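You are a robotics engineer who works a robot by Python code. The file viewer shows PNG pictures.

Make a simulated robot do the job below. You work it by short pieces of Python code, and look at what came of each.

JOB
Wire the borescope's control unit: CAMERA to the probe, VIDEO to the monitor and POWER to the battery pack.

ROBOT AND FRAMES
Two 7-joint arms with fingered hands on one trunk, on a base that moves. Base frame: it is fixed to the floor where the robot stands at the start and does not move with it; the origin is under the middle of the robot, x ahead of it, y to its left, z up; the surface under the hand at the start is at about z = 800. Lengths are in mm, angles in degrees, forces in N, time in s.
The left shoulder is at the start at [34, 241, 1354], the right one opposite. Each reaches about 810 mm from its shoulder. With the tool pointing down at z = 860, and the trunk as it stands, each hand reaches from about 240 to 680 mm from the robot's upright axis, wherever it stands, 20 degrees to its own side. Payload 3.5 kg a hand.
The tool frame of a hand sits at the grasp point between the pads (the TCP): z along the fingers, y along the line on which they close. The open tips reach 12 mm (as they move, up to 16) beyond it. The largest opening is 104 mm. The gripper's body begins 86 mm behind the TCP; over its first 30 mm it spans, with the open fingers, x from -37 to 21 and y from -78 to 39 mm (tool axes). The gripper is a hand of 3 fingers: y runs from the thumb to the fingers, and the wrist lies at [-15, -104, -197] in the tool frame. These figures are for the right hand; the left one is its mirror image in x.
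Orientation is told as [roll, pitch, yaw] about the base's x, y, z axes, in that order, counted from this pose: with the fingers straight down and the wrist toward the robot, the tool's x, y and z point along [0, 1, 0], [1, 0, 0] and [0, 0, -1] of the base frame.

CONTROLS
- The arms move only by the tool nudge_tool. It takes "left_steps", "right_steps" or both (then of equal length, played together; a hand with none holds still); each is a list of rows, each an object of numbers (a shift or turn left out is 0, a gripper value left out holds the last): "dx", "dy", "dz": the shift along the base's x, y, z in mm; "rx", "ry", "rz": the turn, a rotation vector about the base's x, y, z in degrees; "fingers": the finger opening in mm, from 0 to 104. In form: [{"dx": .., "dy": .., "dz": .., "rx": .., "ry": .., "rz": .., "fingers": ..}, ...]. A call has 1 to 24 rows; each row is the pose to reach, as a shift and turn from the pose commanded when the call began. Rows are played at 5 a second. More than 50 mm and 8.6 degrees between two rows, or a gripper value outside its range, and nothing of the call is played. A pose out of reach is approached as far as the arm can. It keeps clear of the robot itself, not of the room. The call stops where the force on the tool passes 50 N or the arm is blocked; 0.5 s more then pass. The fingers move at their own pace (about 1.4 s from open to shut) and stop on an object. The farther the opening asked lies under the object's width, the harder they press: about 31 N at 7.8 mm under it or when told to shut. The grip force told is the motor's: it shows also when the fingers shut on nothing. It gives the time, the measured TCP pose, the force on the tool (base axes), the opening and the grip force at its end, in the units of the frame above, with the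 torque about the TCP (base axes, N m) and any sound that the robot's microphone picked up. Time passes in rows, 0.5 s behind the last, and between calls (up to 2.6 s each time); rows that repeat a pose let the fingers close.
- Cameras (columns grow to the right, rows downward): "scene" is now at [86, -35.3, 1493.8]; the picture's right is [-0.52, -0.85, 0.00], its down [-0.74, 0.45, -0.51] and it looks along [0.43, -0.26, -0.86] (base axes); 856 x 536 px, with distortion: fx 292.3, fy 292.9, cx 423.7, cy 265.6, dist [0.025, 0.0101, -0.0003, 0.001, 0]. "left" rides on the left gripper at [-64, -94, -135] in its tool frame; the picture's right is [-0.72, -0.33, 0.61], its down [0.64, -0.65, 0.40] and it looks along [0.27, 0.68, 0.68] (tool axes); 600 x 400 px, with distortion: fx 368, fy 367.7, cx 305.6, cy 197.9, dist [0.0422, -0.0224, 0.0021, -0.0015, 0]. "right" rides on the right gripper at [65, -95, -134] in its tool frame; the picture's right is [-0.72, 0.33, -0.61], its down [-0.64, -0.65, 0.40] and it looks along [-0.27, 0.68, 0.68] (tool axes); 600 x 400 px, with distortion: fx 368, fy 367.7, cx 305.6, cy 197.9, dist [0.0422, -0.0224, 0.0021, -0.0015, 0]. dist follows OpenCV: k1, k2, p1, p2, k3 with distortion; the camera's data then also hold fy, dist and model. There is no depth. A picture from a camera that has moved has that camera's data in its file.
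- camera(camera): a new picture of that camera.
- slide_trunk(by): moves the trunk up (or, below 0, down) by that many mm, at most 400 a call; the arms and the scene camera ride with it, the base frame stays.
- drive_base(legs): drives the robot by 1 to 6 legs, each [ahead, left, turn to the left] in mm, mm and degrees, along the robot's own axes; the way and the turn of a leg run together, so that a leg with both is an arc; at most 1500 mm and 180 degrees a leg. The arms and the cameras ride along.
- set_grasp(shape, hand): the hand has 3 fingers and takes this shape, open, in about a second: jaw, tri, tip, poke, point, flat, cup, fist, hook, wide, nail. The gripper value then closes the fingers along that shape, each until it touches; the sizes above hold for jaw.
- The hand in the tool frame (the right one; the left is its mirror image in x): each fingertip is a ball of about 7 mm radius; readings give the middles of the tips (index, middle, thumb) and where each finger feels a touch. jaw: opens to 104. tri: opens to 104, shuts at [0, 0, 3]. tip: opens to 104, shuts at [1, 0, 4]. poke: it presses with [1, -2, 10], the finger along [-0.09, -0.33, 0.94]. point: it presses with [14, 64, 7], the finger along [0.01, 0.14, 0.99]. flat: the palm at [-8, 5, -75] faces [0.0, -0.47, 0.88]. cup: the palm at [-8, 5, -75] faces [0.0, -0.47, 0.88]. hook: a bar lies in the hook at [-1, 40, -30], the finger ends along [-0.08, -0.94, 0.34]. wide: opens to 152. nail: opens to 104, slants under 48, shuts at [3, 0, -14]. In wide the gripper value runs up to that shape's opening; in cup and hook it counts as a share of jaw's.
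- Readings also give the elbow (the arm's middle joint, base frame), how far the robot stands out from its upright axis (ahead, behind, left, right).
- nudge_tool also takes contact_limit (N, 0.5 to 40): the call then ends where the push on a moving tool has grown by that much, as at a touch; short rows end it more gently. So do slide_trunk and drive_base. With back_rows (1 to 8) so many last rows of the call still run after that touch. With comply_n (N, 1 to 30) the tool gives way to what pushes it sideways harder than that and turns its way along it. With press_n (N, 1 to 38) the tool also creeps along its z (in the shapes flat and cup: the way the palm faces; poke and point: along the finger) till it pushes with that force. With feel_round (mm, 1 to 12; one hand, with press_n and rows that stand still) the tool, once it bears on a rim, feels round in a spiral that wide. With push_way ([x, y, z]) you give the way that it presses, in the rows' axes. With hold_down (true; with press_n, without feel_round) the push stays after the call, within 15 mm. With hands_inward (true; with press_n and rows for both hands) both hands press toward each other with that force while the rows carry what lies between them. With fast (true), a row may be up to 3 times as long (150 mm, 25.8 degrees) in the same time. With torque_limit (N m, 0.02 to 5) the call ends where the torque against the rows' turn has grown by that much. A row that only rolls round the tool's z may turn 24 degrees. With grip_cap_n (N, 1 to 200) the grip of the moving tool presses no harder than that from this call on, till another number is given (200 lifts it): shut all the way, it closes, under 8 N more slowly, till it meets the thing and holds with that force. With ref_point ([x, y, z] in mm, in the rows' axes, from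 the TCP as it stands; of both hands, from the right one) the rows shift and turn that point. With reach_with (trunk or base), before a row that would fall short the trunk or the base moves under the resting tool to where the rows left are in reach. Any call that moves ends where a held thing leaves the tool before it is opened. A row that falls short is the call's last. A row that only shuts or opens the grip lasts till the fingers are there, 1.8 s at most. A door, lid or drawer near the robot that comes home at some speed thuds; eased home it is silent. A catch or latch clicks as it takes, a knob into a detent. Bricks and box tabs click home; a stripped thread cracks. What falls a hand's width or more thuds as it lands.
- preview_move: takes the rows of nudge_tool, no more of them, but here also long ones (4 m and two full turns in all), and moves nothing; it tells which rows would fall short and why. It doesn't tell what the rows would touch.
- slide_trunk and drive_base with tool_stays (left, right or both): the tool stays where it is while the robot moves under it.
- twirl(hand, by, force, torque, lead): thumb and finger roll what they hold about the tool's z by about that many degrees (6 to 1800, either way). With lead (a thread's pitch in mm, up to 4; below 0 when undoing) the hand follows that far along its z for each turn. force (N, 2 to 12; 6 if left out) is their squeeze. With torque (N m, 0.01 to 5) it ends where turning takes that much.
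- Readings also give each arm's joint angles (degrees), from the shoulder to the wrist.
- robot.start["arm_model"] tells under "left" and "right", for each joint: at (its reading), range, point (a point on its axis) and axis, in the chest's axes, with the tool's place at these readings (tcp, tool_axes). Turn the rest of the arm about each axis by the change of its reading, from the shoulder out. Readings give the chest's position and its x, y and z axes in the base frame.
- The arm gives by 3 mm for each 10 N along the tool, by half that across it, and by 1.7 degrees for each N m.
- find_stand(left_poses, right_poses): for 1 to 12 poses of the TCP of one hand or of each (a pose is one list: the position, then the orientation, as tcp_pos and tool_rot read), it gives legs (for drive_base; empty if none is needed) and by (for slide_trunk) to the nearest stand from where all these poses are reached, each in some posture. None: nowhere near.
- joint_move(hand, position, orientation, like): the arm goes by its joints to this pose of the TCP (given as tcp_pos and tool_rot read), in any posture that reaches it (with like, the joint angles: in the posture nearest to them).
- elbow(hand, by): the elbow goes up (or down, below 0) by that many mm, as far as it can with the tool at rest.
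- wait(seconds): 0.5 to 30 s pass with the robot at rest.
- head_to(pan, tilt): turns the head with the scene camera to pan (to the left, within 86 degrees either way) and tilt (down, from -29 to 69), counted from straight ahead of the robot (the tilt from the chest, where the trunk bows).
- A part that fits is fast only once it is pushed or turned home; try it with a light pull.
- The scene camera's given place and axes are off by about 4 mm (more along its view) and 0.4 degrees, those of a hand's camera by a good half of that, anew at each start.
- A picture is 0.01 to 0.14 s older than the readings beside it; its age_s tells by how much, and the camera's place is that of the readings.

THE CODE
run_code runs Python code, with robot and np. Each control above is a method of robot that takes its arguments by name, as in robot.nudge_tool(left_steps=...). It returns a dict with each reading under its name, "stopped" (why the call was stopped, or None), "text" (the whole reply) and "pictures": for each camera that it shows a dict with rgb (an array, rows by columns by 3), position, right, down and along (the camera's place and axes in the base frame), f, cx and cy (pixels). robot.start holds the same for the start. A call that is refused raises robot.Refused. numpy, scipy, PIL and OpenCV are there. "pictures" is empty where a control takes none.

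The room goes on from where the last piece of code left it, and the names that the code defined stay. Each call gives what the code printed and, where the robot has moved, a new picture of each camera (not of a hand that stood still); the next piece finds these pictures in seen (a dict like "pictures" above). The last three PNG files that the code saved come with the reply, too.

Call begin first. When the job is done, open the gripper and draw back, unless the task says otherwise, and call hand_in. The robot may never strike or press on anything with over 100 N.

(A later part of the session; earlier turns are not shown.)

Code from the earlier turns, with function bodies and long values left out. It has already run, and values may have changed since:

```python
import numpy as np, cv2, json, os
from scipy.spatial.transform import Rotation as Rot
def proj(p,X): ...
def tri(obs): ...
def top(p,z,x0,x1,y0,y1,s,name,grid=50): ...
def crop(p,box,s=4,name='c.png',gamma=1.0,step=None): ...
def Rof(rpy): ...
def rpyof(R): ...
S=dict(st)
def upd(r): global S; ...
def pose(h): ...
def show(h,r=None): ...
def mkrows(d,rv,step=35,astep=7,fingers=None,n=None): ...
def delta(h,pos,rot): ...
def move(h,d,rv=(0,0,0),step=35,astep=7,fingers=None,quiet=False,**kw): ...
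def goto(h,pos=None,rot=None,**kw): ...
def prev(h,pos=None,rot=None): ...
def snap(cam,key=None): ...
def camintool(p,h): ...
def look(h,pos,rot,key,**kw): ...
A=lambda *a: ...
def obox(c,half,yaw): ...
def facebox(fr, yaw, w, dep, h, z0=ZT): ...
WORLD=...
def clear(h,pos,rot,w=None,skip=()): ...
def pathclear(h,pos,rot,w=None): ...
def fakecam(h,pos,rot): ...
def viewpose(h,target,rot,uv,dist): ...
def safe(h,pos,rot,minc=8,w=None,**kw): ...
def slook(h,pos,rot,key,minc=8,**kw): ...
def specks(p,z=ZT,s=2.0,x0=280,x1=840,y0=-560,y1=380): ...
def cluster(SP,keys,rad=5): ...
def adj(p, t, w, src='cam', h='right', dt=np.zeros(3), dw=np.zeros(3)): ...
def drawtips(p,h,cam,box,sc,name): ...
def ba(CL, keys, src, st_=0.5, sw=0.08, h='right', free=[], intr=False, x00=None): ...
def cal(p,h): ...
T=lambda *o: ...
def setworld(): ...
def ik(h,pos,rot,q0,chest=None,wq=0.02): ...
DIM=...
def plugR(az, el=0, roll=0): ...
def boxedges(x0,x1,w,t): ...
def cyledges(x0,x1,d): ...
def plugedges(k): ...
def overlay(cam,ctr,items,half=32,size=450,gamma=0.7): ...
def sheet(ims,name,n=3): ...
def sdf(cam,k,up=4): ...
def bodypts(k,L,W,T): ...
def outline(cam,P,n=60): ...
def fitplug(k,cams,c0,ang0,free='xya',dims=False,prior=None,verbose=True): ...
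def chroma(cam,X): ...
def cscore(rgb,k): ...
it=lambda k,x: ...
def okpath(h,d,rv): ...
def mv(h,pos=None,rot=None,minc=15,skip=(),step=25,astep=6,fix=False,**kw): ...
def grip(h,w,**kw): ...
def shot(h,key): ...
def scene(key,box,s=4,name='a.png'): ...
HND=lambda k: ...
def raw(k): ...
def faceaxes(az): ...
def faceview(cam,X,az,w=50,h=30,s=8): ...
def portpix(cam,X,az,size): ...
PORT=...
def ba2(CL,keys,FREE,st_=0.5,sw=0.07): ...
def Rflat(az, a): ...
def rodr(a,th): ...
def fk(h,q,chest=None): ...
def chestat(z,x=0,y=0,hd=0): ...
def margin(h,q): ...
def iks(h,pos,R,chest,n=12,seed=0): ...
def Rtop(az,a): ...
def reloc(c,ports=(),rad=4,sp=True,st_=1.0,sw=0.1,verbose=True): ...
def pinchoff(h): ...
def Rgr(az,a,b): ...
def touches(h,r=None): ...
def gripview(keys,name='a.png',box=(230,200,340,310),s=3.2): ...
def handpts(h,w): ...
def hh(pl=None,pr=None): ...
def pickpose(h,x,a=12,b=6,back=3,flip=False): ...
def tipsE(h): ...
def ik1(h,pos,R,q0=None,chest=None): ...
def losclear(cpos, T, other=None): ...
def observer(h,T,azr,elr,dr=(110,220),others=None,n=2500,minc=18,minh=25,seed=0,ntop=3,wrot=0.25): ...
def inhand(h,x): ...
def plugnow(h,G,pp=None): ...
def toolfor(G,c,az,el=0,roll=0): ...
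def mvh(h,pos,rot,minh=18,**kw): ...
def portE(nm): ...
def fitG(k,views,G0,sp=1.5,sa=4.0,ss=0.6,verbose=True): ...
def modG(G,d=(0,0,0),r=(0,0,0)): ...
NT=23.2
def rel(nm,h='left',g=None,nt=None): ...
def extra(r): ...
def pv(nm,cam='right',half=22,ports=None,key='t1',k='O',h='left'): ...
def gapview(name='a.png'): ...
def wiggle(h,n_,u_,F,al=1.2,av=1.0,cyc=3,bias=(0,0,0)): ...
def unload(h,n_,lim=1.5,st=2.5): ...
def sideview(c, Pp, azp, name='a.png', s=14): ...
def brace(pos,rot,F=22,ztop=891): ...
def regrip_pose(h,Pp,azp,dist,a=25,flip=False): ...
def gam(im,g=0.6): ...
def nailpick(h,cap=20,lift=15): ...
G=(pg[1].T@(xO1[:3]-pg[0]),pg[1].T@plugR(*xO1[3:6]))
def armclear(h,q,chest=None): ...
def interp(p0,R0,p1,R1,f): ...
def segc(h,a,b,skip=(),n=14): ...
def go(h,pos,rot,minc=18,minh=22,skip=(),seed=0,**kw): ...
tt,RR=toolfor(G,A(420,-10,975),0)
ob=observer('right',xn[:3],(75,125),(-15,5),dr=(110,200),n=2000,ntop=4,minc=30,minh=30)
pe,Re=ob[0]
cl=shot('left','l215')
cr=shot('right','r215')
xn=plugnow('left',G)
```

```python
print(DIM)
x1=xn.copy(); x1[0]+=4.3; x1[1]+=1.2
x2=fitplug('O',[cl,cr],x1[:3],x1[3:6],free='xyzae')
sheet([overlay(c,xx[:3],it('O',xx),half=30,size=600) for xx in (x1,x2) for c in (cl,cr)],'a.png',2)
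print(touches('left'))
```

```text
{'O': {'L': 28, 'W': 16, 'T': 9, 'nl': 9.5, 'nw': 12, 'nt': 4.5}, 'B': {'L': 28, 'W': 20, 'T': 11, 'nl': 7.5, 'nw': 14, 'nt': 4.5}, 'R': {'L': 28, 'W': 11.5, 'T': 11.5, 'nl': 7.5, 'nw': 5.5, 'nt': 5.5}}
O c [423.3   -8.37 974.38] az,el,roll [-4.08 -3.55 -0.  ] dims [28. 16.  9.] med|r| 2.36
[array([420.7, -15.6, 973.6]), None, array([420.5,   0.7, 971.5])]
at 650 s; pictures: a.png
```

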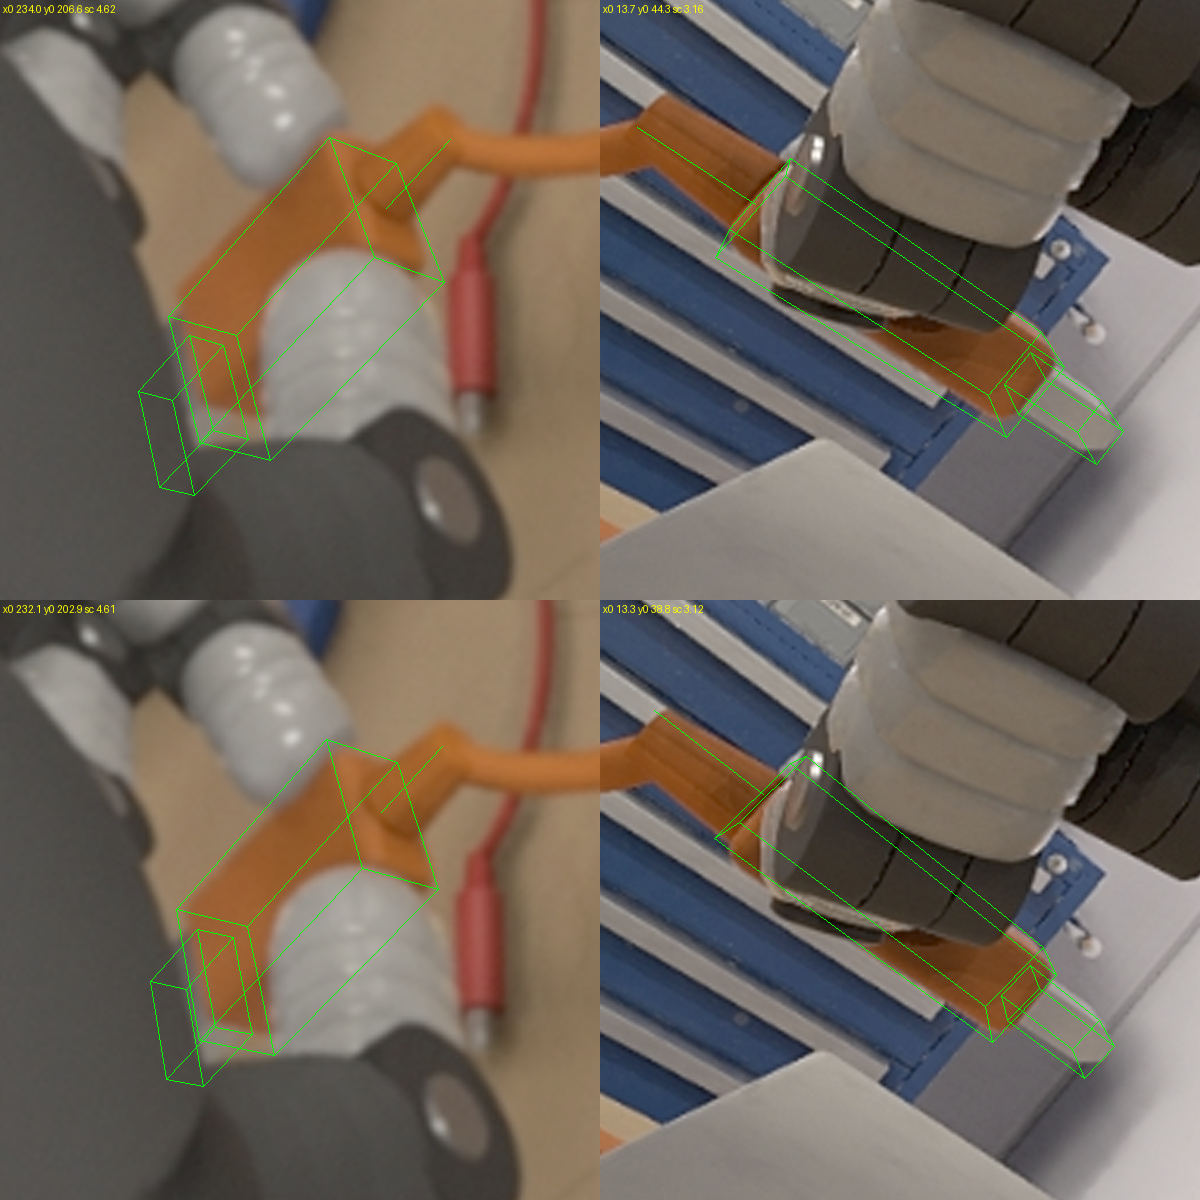

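```python
xg=A(424.1,-7.6,973.6,-1.5,-1.5,-1); G=inhand('left',xg); print(G[0])
Pp,azp,_=PORT['PROBE']; n_,u_,_=faceaxes(azp)
L=[toolfor(G,Pp-(NT+g)*n_+A(0,0,dz),azp) for g,dz in((2,0),(-9,0),(2,30),(2,60),(2,100))]
for tt,RR in L: print(tt,rpyof(RR),clear('left',tt,RR))
def bracesearch(xr,yr,ztop,T,L,skipn,n=3000,seed=0,chest=None,h='right',ntop=5,minh=18):
    rs=np.random.RandomState(seed); out=[]; mx=1 if h=='right' else -1
    for i in range(n):
        ct=A(rs.uniform(*xr),rs.uniform(*yr),ztop); rpy=A(rs.uniform(-35,20),rs.uniform(-35,25),rs.uniform(-10,110))*A(mx,1,mx); R=Rof(rpy)
        fd=R@A(-0.09*mx,-0.33,0.94)
        if fd[2]>-0.72: continue
        pos=ct+A(0,0,7)-R@A(3.6*mx,-4,2)
        c=fakecam(h,pos,R)
        if (T-c['position'])@c['along']<50: continue
        uv=proj(c,T)[0]; uv[0]=uv[0] if h=='right' else 611-uv[0]
        if not(45<uv[0]<235 and 50<uv[1]<350): continue
        cl_=clear(h,pos,R); 
        if min(v for k,v in cl_.items() if k!=skipn)<18 or cl_[skipn]<-9: continue
        if losclear(c['position'],T)<4: continue
        m=min(hh(l,(pos,R)) if h=='right' else hh((pos,R),l) for l in L)
        if m<minh: continue
        v=T-c['position']; out.append((m,pos,rpy,uv,np.degrees(np.arctan2(v[1],v[0])),np.degrees(np.arcsin(v[2]/np.linalg.norm(v))),np.linalg.norm(v),fd,min(v for k,v in cl_.items() if k!=skipn)))
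    out.sort(key=lambda o:-(min(o[0],35)+min(o[8],30)-o[6]*0.1)); res=[]
    for o in out[:40]:
        q,e=ik1(h,o[1],o[2],chest=chest)
        if e<1 and margin(h,q)>10 and armclear(h,q,chest)>15:
            print('hh',o[0],'cl',o[8],'pos',o[1].round(),'rpy',o[2].round(),'uv',o[3].round(),'az/el/d',round(o[4]),round(o[5]),round(o[6]),'fd',o[7].round(2),'q',q.round()); res.append((o[1],o[2]))
            if len(res)>=ntop: break
    print(len(out)); return res
br=bracesearch((668,745),(108,125),891,Pp,L,'probe',n=6000,chest=chestat(1182,35,60))
```

```text
[ 4.65 -0.44 -8.91]
[625.67 151.63 835.9 ] [ 11.82  -5.02 -90.06] {'table': 40.1, 'cu': -0.9, 'mon': 85.8, 'screen': 86.0, 'probe': 16.8, 'rod': 42.5, 'bat': 434.0}
[636.67 151.5  835.9 ] [ 11.82  -5.02 -90.06] {'table': 40.1, 'cu': 9.2, 'mon': 83.4, 'screen': 77.3, 'probe': 5.8, 'rod': 31.5, 'bat': 434.3}
[625.67 151.63 865.9 ] [ 11.82  -5.02 -90.06] {'table': 70.1, 'cu': 10.3, 'mon': 89.5, 'screen': 86.0, 'probe': 20.2, 'rod': 42.5, 'bat': 434.0}
[625.67 151.63 895.9 ] [ 11.82  -5.02 -90.06] {'table': 100.1, 'cu': 23.4, 'mon': 97.6, 'screen': 86.0, 'probe': 28.7, 'rod': 42.5, 'bat': 434.2}
[625.67 151.63 935.9 ] [ 11.82  -5.02 -90.06] {'table': 140.1, 'cu': 56.6, 'mon': 116.8, 'screen': 86.0, 'probe': 56.9, 'rod': 42.5, 'bat': 437.1}
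0
at 650 s; pictures: none, as the robot has not moved
```

```python
rs=np.random.RandomState(1); rows=[]
for i in range(5000):
    ct=A(rs.uniform(662,745),rs.uniform(105,125),891); rpy=A(rs.uniform(-50,20),rs.uniform(-45,25),rs.uniform(-10,110)); R=Rof(rpy)
    fd=R@A(-0.09,-0.33,0.94)
    if fd[2]>-0.65: continue
    pos=ct+A(0,0,7)-R@A(3.6,-4,2); cl_=clear('right',pos,R)
    m=min(v for k,v in cl_.items() if k!='probe')
    if m<8: continue
    k=min(hh(l,(pos,R)) for l in L[:2])
    c=fakecam('right',pos,R); uv=proj(c,Pp)[0]
    rows.append((min(m,k),m,k,cl_['probe'],ct,rpy,uv,losclear(c['position'],Pp),fd))
rows.sort(key=lambda r:-r[0])
for r in rows[:25]: print(r[:4],r[4].round(),r[5].round(),r[6].round(),round(r[7]),r[8].round(2))
```

```text
(15.0, 15.0, 17.4, -6.0) [668. 107. 891.] [  0. -43.  55.] [155. 284.] 15 [ 0.3   0.28 -0.91]
(14.8, 16.3, 14.8, -6.7) [673. 105. 891.] [ 19. -42.   3.] [121. 340.] 6 [ 0.35  0.23 -0.91]
(14.6, 14.6, 16.2, -6.1) [674. 105. 891.] [ 11. -33.  11.] [124. 314.] 16 [ 0.21  0.13 -0.97]
(12.9, 15.5, 12.9, -6.2) [665. 108. 891.] [ 10. -38.  17.] [139. 306.] 8 [ 0.28  0.16 -0.95]
(11.9, 11.9, 17.8, -6.4) [673. 107. 891.] [ 17. -33.  14.] [137. 321.] 17 [ 0.17  0.24 -0.95]
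(11.6, 11.6, 13.1, -5.7) [667. 109. 891.] [ 16. -20.   9.] [157. 306.] 15 [-0.03  0.17 -0.99]
(11.4, 11.4, 19.6, -5.0) [677. 106. 891.] [-12. -35.  83.] [170. 250.] 9 [ 0.31  0.2  -0.93]
(11.4, 11.4, 15.3, -5.3) [673. 107. 891.] [-13. -42.  65.] [145. 259.] 14 [ 0.42  0.19 -0.89]
(11.4, 15.6, 11.4, -5.1) [666. 106. 891.] [-15. -39.  74.] [165. 259.] 14 [ 0.4  0.2 -0.9]
(11.1, 14.7, 11.1, -5.4) [667. 106. 891.] [ 12. -18.  -0.] [142. 309.] 15 [-0.02  0.11 -0.99]
(10.7, 11.0, 10.7, -5.6) [664. 108. 891.] [ -9. -44.  71.] [167. 281.] 14 [ 0.35  0.31 -0.88]
(10.5, 10.5, 14.7, -4.6) [676. 105. 891.] [-16. -32.  67.] [151. 234.] 14 [ 0.39  0.04 -0.92]
(10.5, 10.5, 23.1, -5.1) [675. 105. 891.] [ -2. -27.  49.] [151. 253.] 14 [ 0.18  0.01 -0.98]
(10.4, 14.6, 10.4, -5.0) [666. 107. 891.] [  1. -22.  13.] [137. 279.] 17 [ 0.06 -0.06 -1.  ]
(10.4, 10.4, 21.5, -5.8) [674. 108. 891.] [ -1. -40.  54.] [147. 276.] 15 [ 0.29  0.23 -0.93]
(10.2, 10.2, 12.3, -5.3) [679. 107. 891.] [-10. -38.  27.] [108. 277.] 3 [ 0.38 -0.09 -0.92]
(9.9, 9.9, 25.8, -5.6) [682. 105. 891.] [ -6. -41.  49.] [119. 264.] 14 [ 0.37  0.15 -0.92]
(9.9, 9.9, 15.8, -4.3) [670. 105. 891.] [ -6. -17.  53.] [172. 232.] 14 [ 0.12 -0.15 -0.98]
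(9.7, 9.7, 10.6, -5.5) [667. 114. 891.] [ -4. -38.  61.] [166. 280.] 15 [ 0.29  0.2  -0.93]
(9.4, 9.4, 29.9, -5.4) [697. 106. 891.] [-11. -42.  46.] [ 86. 256.] 10 [ 0.44  0.08 -0.89]
(9.2, 9.2, 11.2, -6.1) [664. 112. 891.] [  6. -39.  66.] [188. 295.] 11 [ 0.13  0.31 -0.94]
(9.0, 9.9, 9.0, -5.1) [666. 114. 891.] [ -4. -30.  38.] [155. 274.] 15 [ 0.24 -0.01 -0.97]
(8.5, 8.5, 17.6, -3.7) [690. 105. 891.] [-45. -41. 101.] [140. 195.] 10 [ 0.69  0.28 -0.67]
(8.4, 8.4, 13.9, -5.1) [682. 108. 891.] [-11. -36.  30.] [105. 271.] 6 [ 0.36 -0.1  -0.93]
(8.4, 8.4, 26.5, -5.5) [683. 107. 891.] [ -4. -36.  45.] [122. 266.] 16 [ 0.31  0.1  -0.95]
at 650 s; pictures: none, as the robot has not moved
```

```python
go('right',A(520,-130,990),Rof([-3,-30,54]))
r=upd(robot.drive_base(legs=[[20,62,-0.7]])); print(r['stopped'],r['robot x, y, heading'],r['stands out'])
print(plugnow('left',G))
for c_,a_ in [((400,150,1010),0),((400,290,1010),0)]:
    tt,RR=toolfor(G,A(*c_),a_); mvh('left',tt,RR,step=18,astep=4)
print(S['left_fingertips'],S.get('left_touch'))
```

```text
right t 651.8 pos [520.0, -131.7, 992.2] rot [-3.1, -30.3, 53.8] F [-0.5, 0.0, -0.8] M [-0.01, -0.02, 0.02] w 0.0 g 0.0 stop None
   q [46.8, 57.1, -41.6, 121.9, 69.3, -37.1, -3.2] {}
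None [35.1, 61.7, -0.2] [534.0, 240.0, 448.0, 560.0]
[445.2   47.98 974.1   -2.19  -1.4   -1.1 ]
left t 655.1 pos [396.5, 149.6, 1000.6] rot [11.9, -5.0, -89.4] F [0.1, -0.4, -0.3] M [0.01, 0.02, 0.01] w 8.8 g 23.5 stop None
   q [108.2, 57.6, -97.4, 138.5, 88.6, -43.4, -9.6] {}
left t 657.5 pos [398.1, 290.4, 1002.3] rot [11.7, -5.0, -89.5] F [0.0, -0.3, -0.4] M [0.01, 0.0, -0.01] w 8.8 g 24.1 stop None
   q [101.2, 85.4, -91.0, 133.5, 114.5, -53.3, -51.8] {}
[[-2.8, 12.0, -13.1], [9.1, -2.4, -59.2], [-2.1, -14.3, -15.2]] [[0.9, 7.1, -8.1], None, [1.3, -9.1, -8.8]]
at 658 s; pictures: scene, right, left
```

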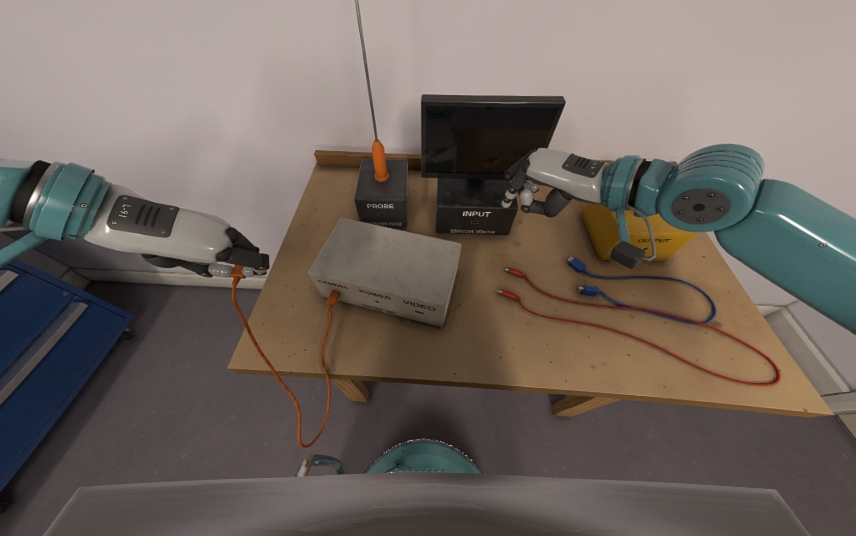

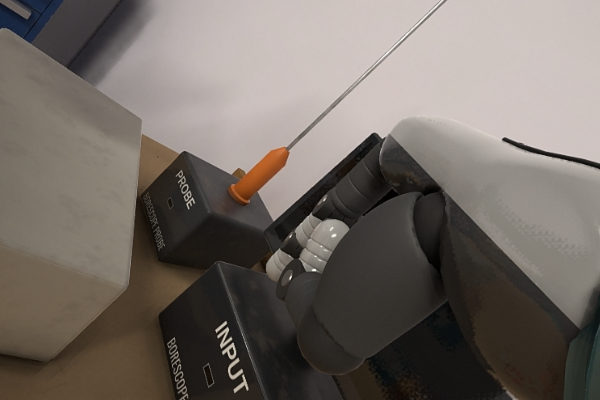

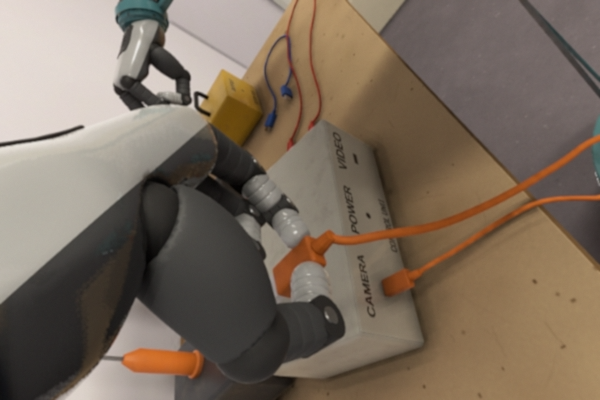

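```python
for c_,a_ in [((500,365,950),10),((620,340,900),0)]:
    tt,RR=toolfor(G,A(*c_),a_); mvh('left',tt,RR,step=15,astep=4)
print(S['left_fingertips'],S.get('left_touch'))
```

```text
left t 660.6 pos [498.0, 360.7, 939.2] rot [11.9, -5.2, -79.4] F [0.1, -0.4, 1.1] M [0.01, 0.02, 0.0] w 8.8 g 24.2 stop None
   q [94.7, 78.4, -96.6, 108.5, 118.3, -47.3, -67.0] {}
left t 662.9 pos [617.9, 338.8, 890.1] rot [11.6, -4.7, -89.2] F [-0.1, 0.1, 0.9] M [0.06, -0.04, -0.02] w 8.8 g 24.2 stop None
   q [89.4, 50.4, -94.6, 67.6, 131.5, -58.7, -91.6] {}
[[-3.5, 12.4, -12.2], [9.1, -2.4, -59.2], [-2.1, -14.3, -15.2]] [[0.7, 7.5, -8.4], None, [1.4, -8.2, -8.6]]
at 663 s; pictures: scene, left
```

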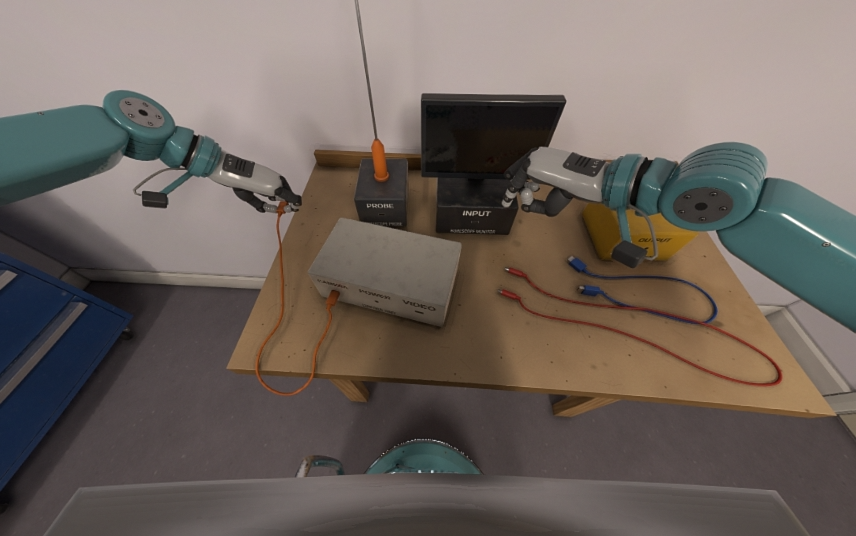

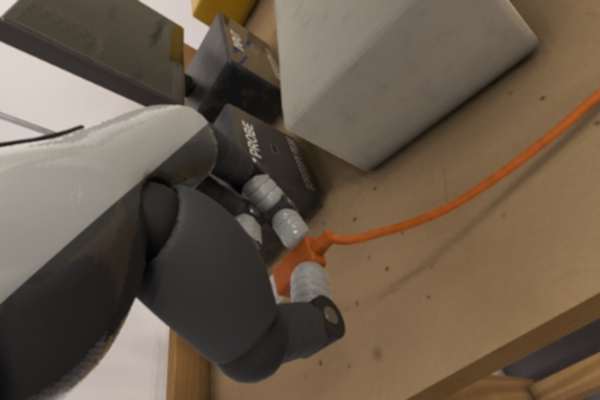

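```python
tt,RR=toolfor(G,A(630,290,915),-0.7); mvh('left',tt,RR,step=15)
tt,RR=toolfor(G,A(627,152.6,912),-0.7); mvh('left',tt,RR,step=10,contact_limit=4)
print(S['left_fingertips'],S.get('left_touch'))
```

```text
left t 664.2 pos [624.9, 289.5, 906.2] rot [11.9, -5.2, -89.7] F [0.0, -0.3, 0.1] M [-0.03, 0.01, -0.01] w 8.9 g 24.1 stop None
   q [90.7, 46.0, -94.7, 69.8, 129.2, -55.4, -85.4] {}
left t 670.5 pos [624.6, 152.3, 902.4] rot [12.1, -5.2, -90.2] F [0.2, -0.2, -0.9] M [-0.01, -0.03, 0.02] w 8.9 g 23.9 stop None
   q [94.6, 31.7, -101.4, 73.7, 124.6, -43.0, -69.5] {'cu': 22.7, 'probe': 33.1}
[[-3.5, 11.1, -12.1], [9.1, -2.4, -59.2], [-1.8, -15.2, -14.9]] [[-0.1, 6.6, -8.6], None, [-0.3, -8.9, -8.3]]
at 670 s; pictures: scene, left
```

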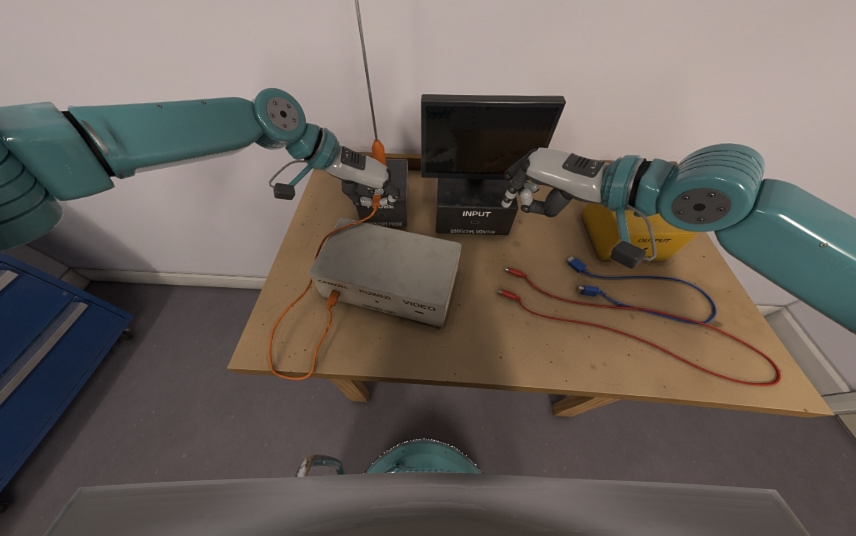

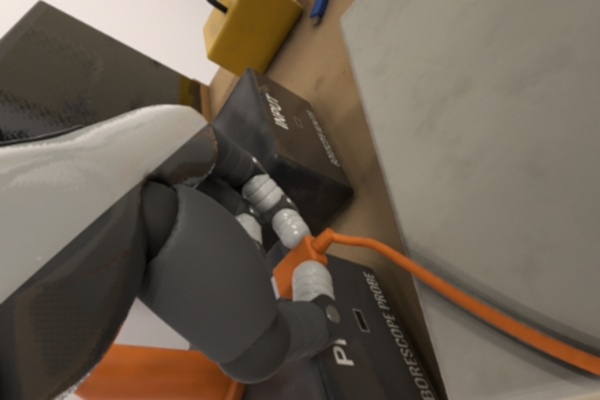

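```python
ob=observer('right',Pp,(40,85),(-50,-15),dr=(130,260),n=5000,ntop=6,minc=16,minh=20,others=[L[0],L[1],L[3]])
```

```text
tcp [684.  95. 924.] rpy [-22. -37.  67.] az/el/d 48 -29 213 uv [ 94. 232.] q [ 71.  22. -78.  77.  39. -10.   8.]
tcp [676.  92. 922.] rpy [-17. -47.  75.] az/el/d 57 -22 223 uv [112. 270.] q [ 76.  22. -92.  65.  20.  21.  40.]
tcp [668.  85. 917.] rpy [ -7. -50.  68.] az/el/d 57 -20 232 uv [128. 284.] q [  82.   22. -107.   65.   49.   29.   27.]
tcp [671.  91. 924.] rpy [-18. -35.  78.] az/el/d 57 -28 237 uv [138. 248.] q [ 72.  22. -75.  69. 122. -21. -74.]
tcp [658.  71. 923.] rpy [-10. -42.  60.] az/el/d 49 -25 247 uv [124. 254.] q [ 66.  29. -74.  83.  69.  -6. -14.]
tcp [657.  57. 914.] rpy [ -5. -30.  44.] az/el/d 43 -32 248 uv [131. 203.] q [ 63.  26. -66.  90.  31. -32.  25.]
at 670 s; pictures: none, as the robot has not moved
```

```python
pe,Re=ob[4]
print(clear('right',pe,Re))
go('right',pe+A(-45,-10,20),Re)
go('right',pe+A(-6,0,0),Re,step=12)
tt,RR=toolfor(G,Pp-(NT+3)*n_+A(0,0,38),azp); mvh('left',tt,RR,step=5,contact_limit=3,skip=('cu','probe'))
cl=shot('left','l216'); cr=shot('right','r216'); xn=plugnow('left',G); print(xn)
print(portpix(cr,*PORT['PROBE']))
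```

```text
{'table': 107.3, 'cu': 39.5, 'mon': 28.6, 'screen': 24.0, 'probe': 29.2, 'rod': 51.3, 'bat': 175.8}
right t 672.3 pos [613.7, 62.6, 942.2] rot [-10.0, -42.2, 59.9] F [-0.1, 0.4, -0.1] M [-0.02, 0.01, -0.03] w 0.0 g 0.1 stop None
   q [48.3, 28.9, -51.6, 98.3, 54.6, -22.2, -13.7] {}
right t 673.6 pos [653.3, 69.0, 923.2] rot [-9.9, -42.1, 59.8] F [-0.4, -0.8, 0.1] M [0.02, -0.01, -0.01] w 0.0 g 0.0 stop None
   q [57.2, 26.6, -61.4, 84.8, 71.4, -13.6, -25.9] {'mon': 28.5, 'screen': 30.0, 'probe': 29.2}
left t 676.0 pos [625.6, 150.5, 873.1] rot [11.4, -4.7, -90.2] F [-0.6, 1.3, 1.5] M [0.02, 0.03, -0.04] w 8.9 g 24.5 stop None
   q [90.9, 30.1, -100.8, 70.8, 123.8, -42.3, -71.4] {}
[628.19 152.02 883.19  -0.87  -0.32   0.32]
(array([125.17, 256.38]), array([653.58, 151.35, 845.5 ]), 31.27821159362793)
at 677 s; pictures: scene, right, left
```

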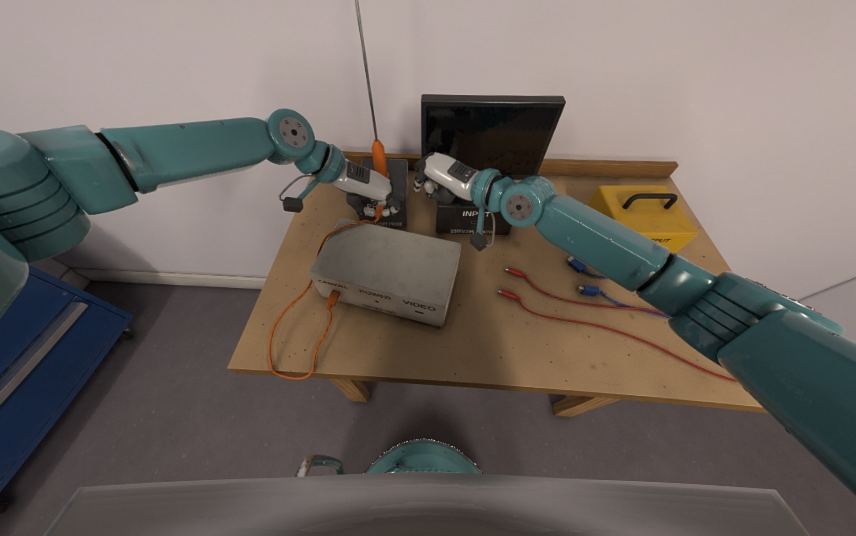

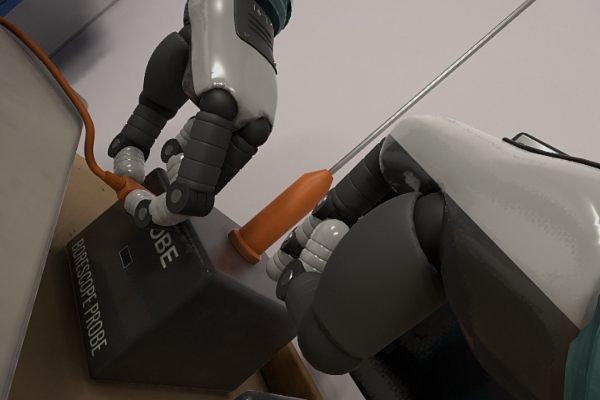

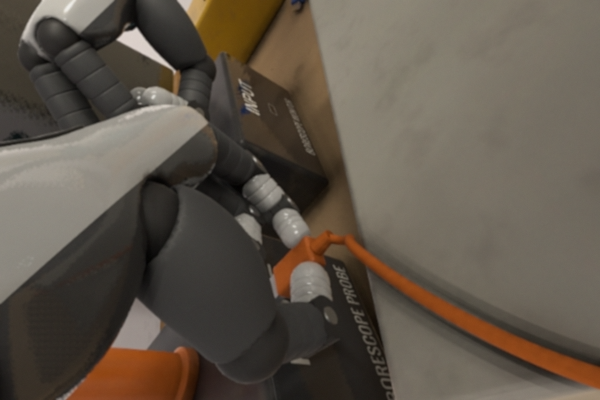

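```python
r=upd(robot.wait(seconds=1.5)); show('left')
sheet([overlay(cr,xn[:3],it('O',xn)+portE('PROBE'),half=50,size=700,gamma=0.55),overlay(cl,xn[:3],it('O',xn),half=35,size=700)],'a.png',2)
```

```text
left t 678.5 pos [625.4, 150.7, 873.6] rot [11.5, -4.7, -90.2] F [-1.3, 1.0, 0.7] M [0.03, 0.03, 0.01] w 8.9 g 23.8 stop None
at 679 s; pictures: scene, a.png
```

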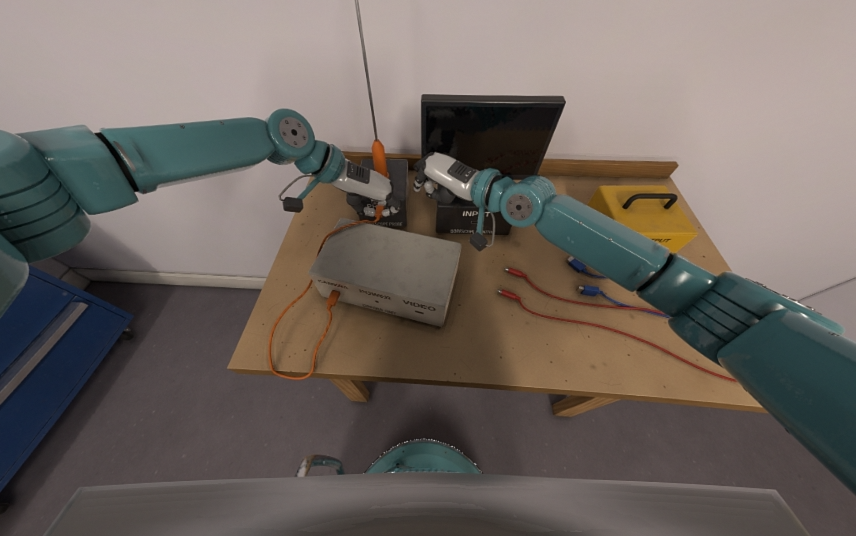

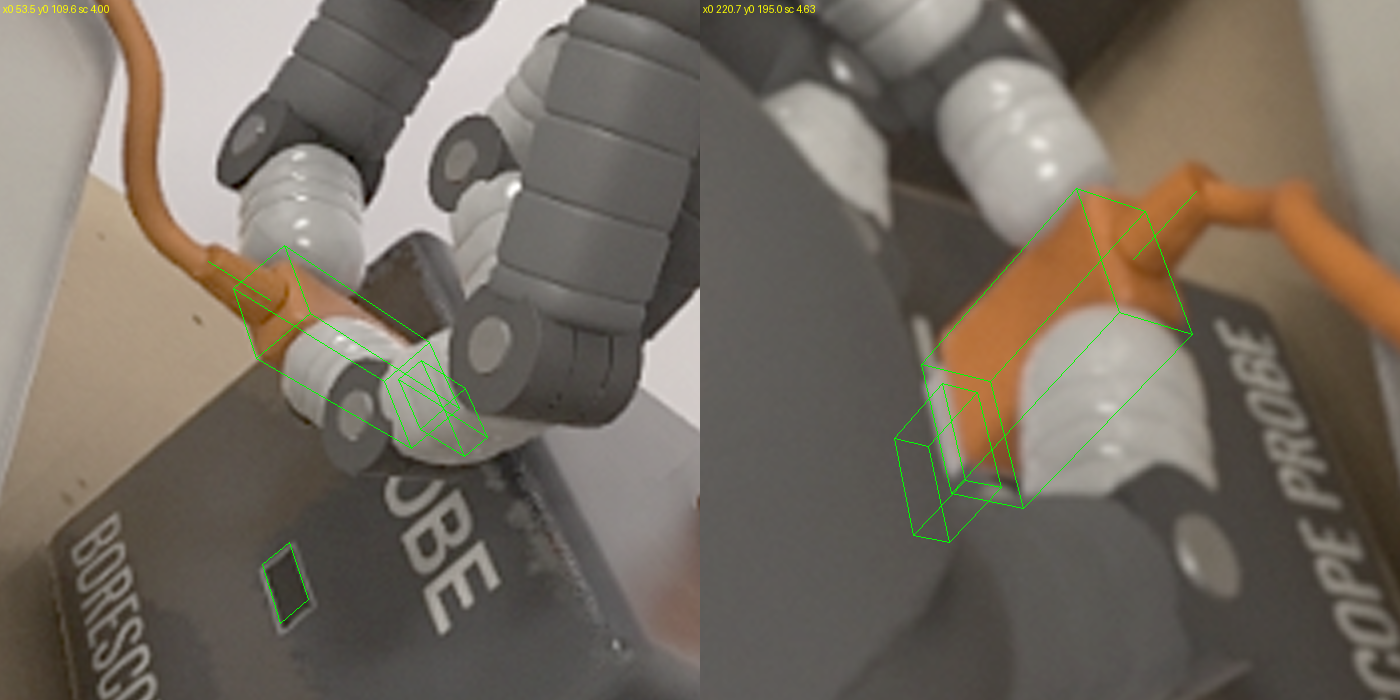

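```python
tt,RR=toolfor(G,Pp-(NT+2.5)*n_+A(0,0,18),azp); mvh('left',tt,RR,step=4,contact_limit=3,skip=('cu','probe'))
upd(robot.wait(seconds=1)); rel('PROBE'); print(S['left_fingertips'],touches('left'))
cl=shot('left','l217'); cr=shot('right','r217'); xn=plugnow('left',G)
sheet([overlay(cr,xn[:3],it('O',xn)+portE('PROBE'),half=50,size=700,gamma=0.55),overlay(cl,xn[:3],it('O',xn)+portE('PROBE'),half=35,size=700)],'a.png',2)
```

```text
left t 679.9 pos [625.3, 151.4, 852.8] rot [11.9, -5.2, -90.3] F [-0.8, 1.6, 2.3] M [0.01, 0.06, 0.02] w 8.9 g 23.6 stop None
   q [87.8, 29.8, -99.5, 69.2, 123.6, -41.4, -74.1] {}
   tip in/left/up [-2.28 -0.61 16.93] daz,el,roll [-0.23  0.08 -0.18] F in/left/up [-0.31  1.1   1.5 ]
[[-3.2, 11.6, -12.3], [9.1, -2.4, -59.2], [-1.3, -14.1, -14.9]] [array([623.5, 145.2, 861.5]), None, array([623.5, 160.9, 861.4])]
at 682 s; pictures: scene, left, a.png
```

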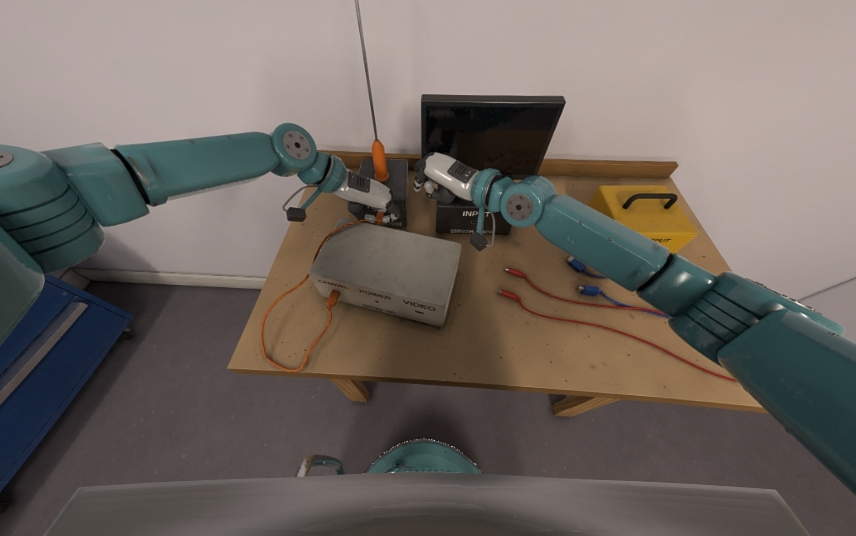

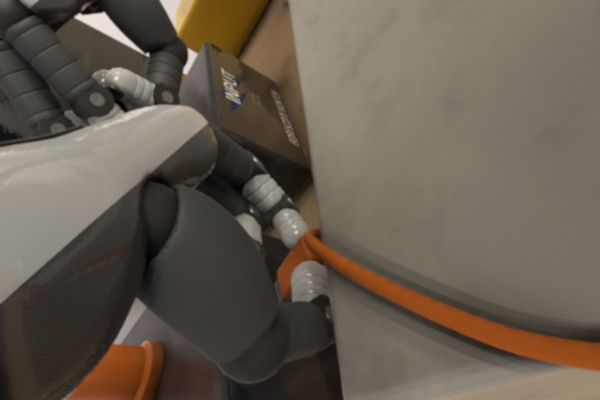

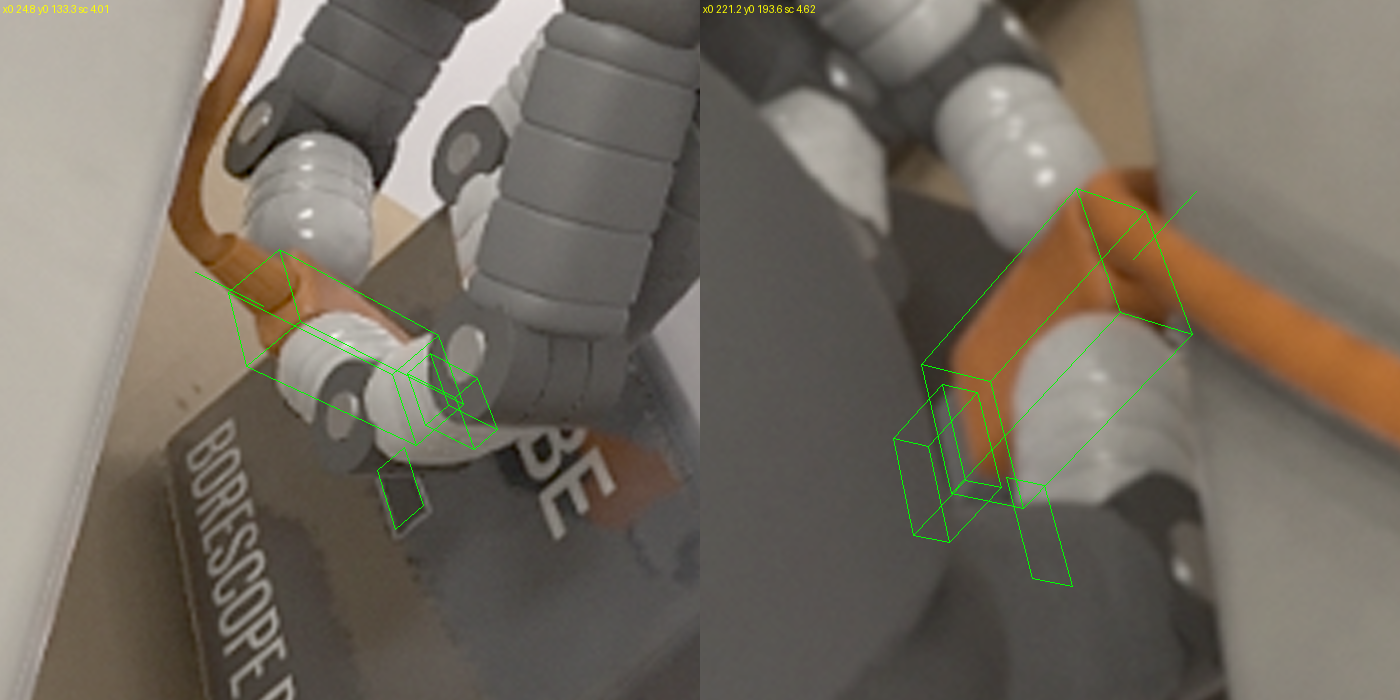

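```python
move('left',[-2,0,20],step=5,contact_limit=4)
move('left',[0,0,35],step=8,contact_limit=4)
upd(robot.wait(seconds=1)); rel('PROBE'); print(S['left_fingertips'],touches('left'))
cl=shot('left','l218'); cr=shot('right','r218'); xn=plugnow('left',G)
sheet([overlay(cr,xn[:3],it('O',xn)+portE('PROBE'),half=40,size=700,gamma=0.55),overlay(cl,xn[:3],it('O',xn),half=35,size=700)],'a.png',2)
```

```text
left t 683.8 pos [623.6, 150.0, 873.2] rot [12.0, -5.2, -90.2] F [1.1, -0.2, -0.5] M [0.01, -0.02, 0.02] w 8.1 g 24.2 stop None
left t 685.6 pos [622.0, 152.3, 908.2] rot [11.9, -5.2, -90.2] F [-0.4, 0.3, -0.1] M [-0.02, 0.02, -0.01] w 8.0 g 23.8 stop None
   tip in/left/up [-5.49  0.4  72.03] daz,el,roll [-0.13  0.08 -0.18] F in/left/up [-1.01  0.79 -0.2 ]
[[-2.9, 11.0, -12.0], [9.1, -2.4, -59.2], [-2.6, -13.6, -15.9]] [array([619. , 146. , 918.1]), None, array([618.7, 161.7, 919. ])]
at 688 s; pictures: scene, left, a.png
```

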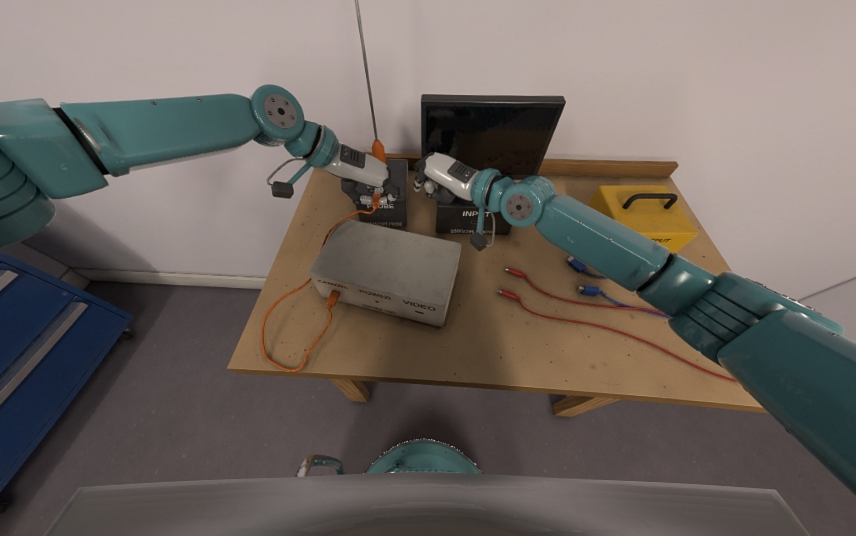

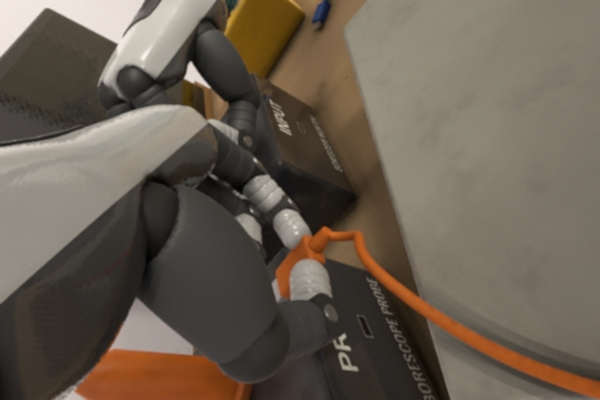

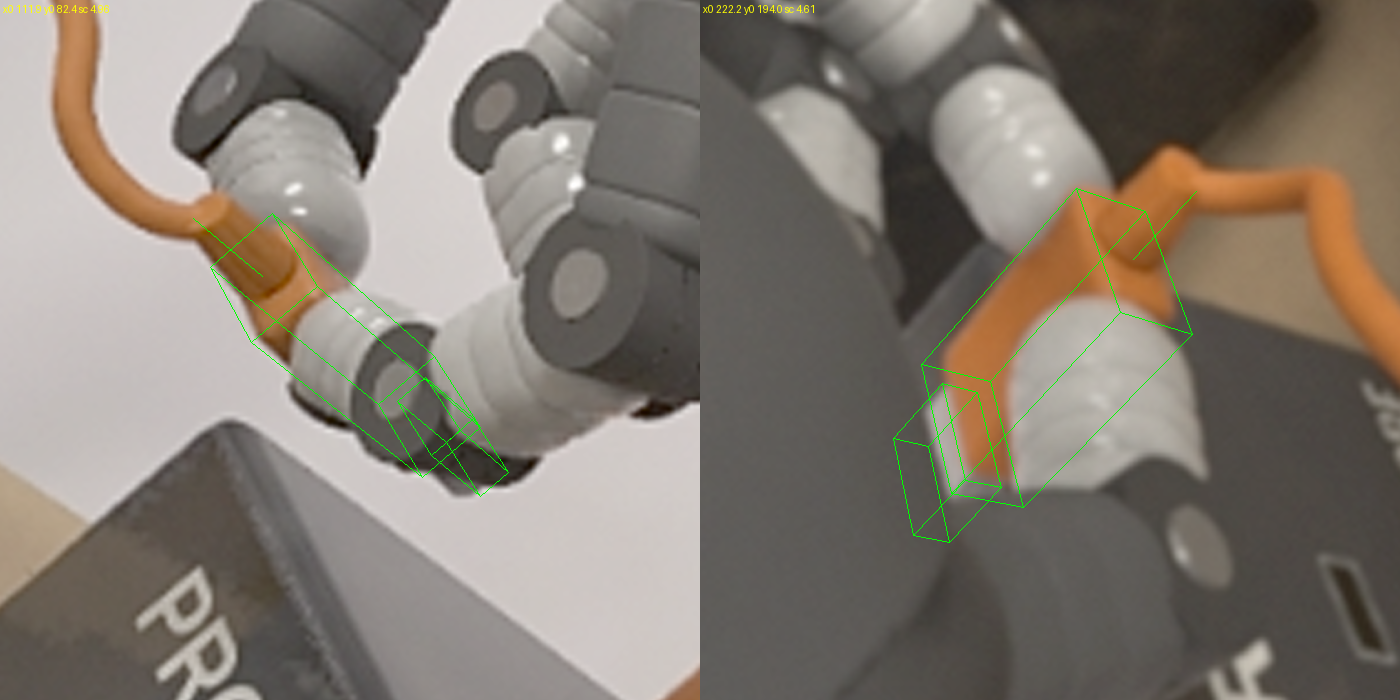

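```python
tt,RR=toolfor(G,A(628,310,917),-0.7); mvh('left',tt,RR,step=15)
R8=Rgr(0,8,5.5)
tt=A(628,315,835)-R8@G[0]; mvh('left',tt,R8,step=12,skip=('table',))
cl=shot('left','l219'); cr=shot('right','r219'); xn=plugnow('left',G); print(xn,clear('left',*pose('left')))
sheet([overlay(cr,xn[:3],it('O',xn),half=60,size=700,gamma=0.55),overlay(cl,xn[:3],it('O',xn),half=35,size=700)],'a.png',2)
```

```text
left t 690.3 pos [625.8, 308.3, 908.6] rot [12.0, -5.2, -90.3] F [0.3, -0.5, -1.2] M [0.02, -0.01, -0.01] w 8.1 g 23.8 stop None
   q [90.7, 47.2, -94.2, 67.8, 130.7, -58.1, -88.7] {'cu': 25.5, 'probe': 37.2}
left t 692.7 pos [624.2, 313.1, 823.7] rot [8.0, -5.0, -90.6] F [0.0, 0.0, 0.4] M [0.03, 0.01, -0.05] w 8.1 g 23.7 stop None
   q [81.8, 39.4, -94.1, 52.7, 134.3, -60.2, -98.5] {}
[627.58 314.31 833.4   -1.57  -3.81   0.07] {'table': 28.5, 'cu': 49.7, 'mon': 245.4, 'screen': 220.9, 'probe': 77.7, 'rod': 120.5, 'bat': 595.8}
at 694 s; pictures: scene, left, a.png
```

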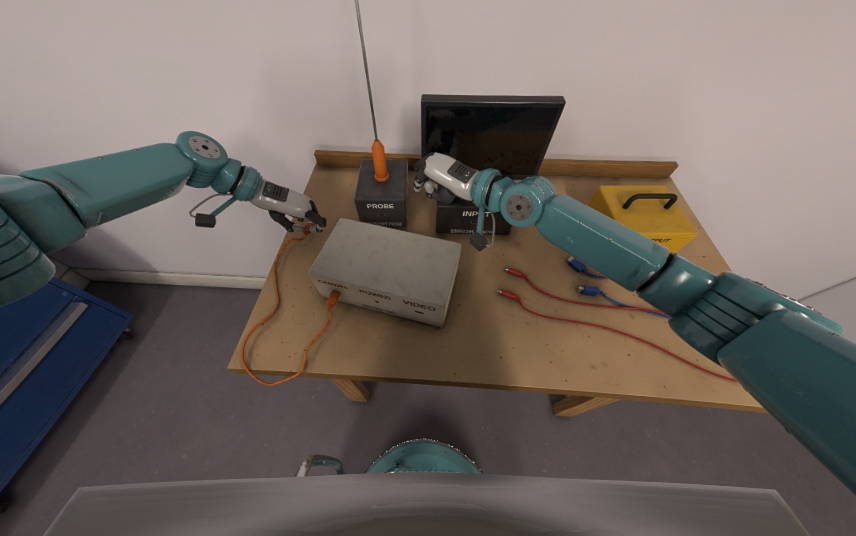

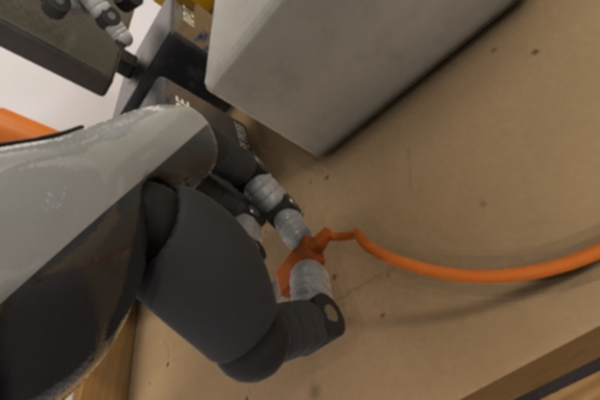

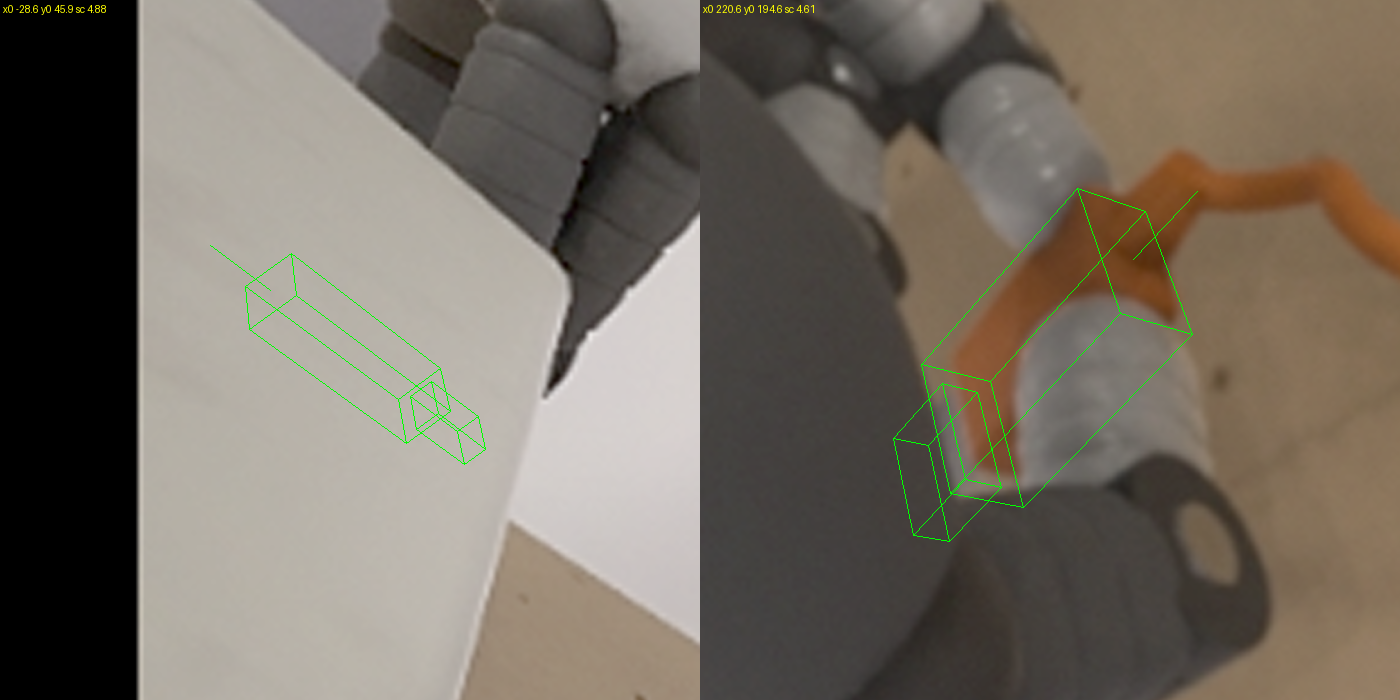

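```python
move('left',[0,0,-18],step=5,contact_limit=5)
move('left',[0,0,-14],step=1.5,contact_limit=6)
r=upd(robot.nudge_tool(left_steps=[dict(dz=0)]*8,press_n=7,push_way=[0,0,-1])); show('left',r); print(S['left_fingertips'],touches('left'))
cl=shot('left','l220'); xn=plugnow('left',G); print(xn); pg=pose('left')
xf=xn.copy(); xf[2]=805; xf[4:]=0
sheet([overlay(cl,xn[:3],it('O',xf),half=30,size=700),overlay(cl,xn[:3],[],half=30,size=700)],'a.png',2)
```

```text
left t 695.0 pos [623.4, 313.3, 806.1] rot [8.0, -4.9, -90.6] F [0.4, -0.9, 0.3] M [0.01, 0.03, -0.02] w 8.0 g 24.2 stop None
left t 697.4 pos [626.2, 312.7, 795.0] rot [8.1, -5.0, -90.6] F [-1.3, 0.1, 3.9] M [0.01, -0.03, 0.0] w 8.1 g 23.8 stop None
left t 699.3 pos [626.4, 312.7, 794.6] rot [8.1, -5.0, -90.6] F [-0.7, 0.5, 6.4] M [0.03, 0.0, 0.02] w 8.4 g 23.9 stop None
[[-3.5, 10.3, -13.3], [9.1, -2.4, -59.2], [-3.4, -14.6, -15.9]] [array([622.2, 307.5, 806.4]), None, array([621. , 323.1, 807.3])]
[629.86 313.92 804.    -1.57  -3.71  -0.03]
at 700 s; pictures: scene, left, a.png
```

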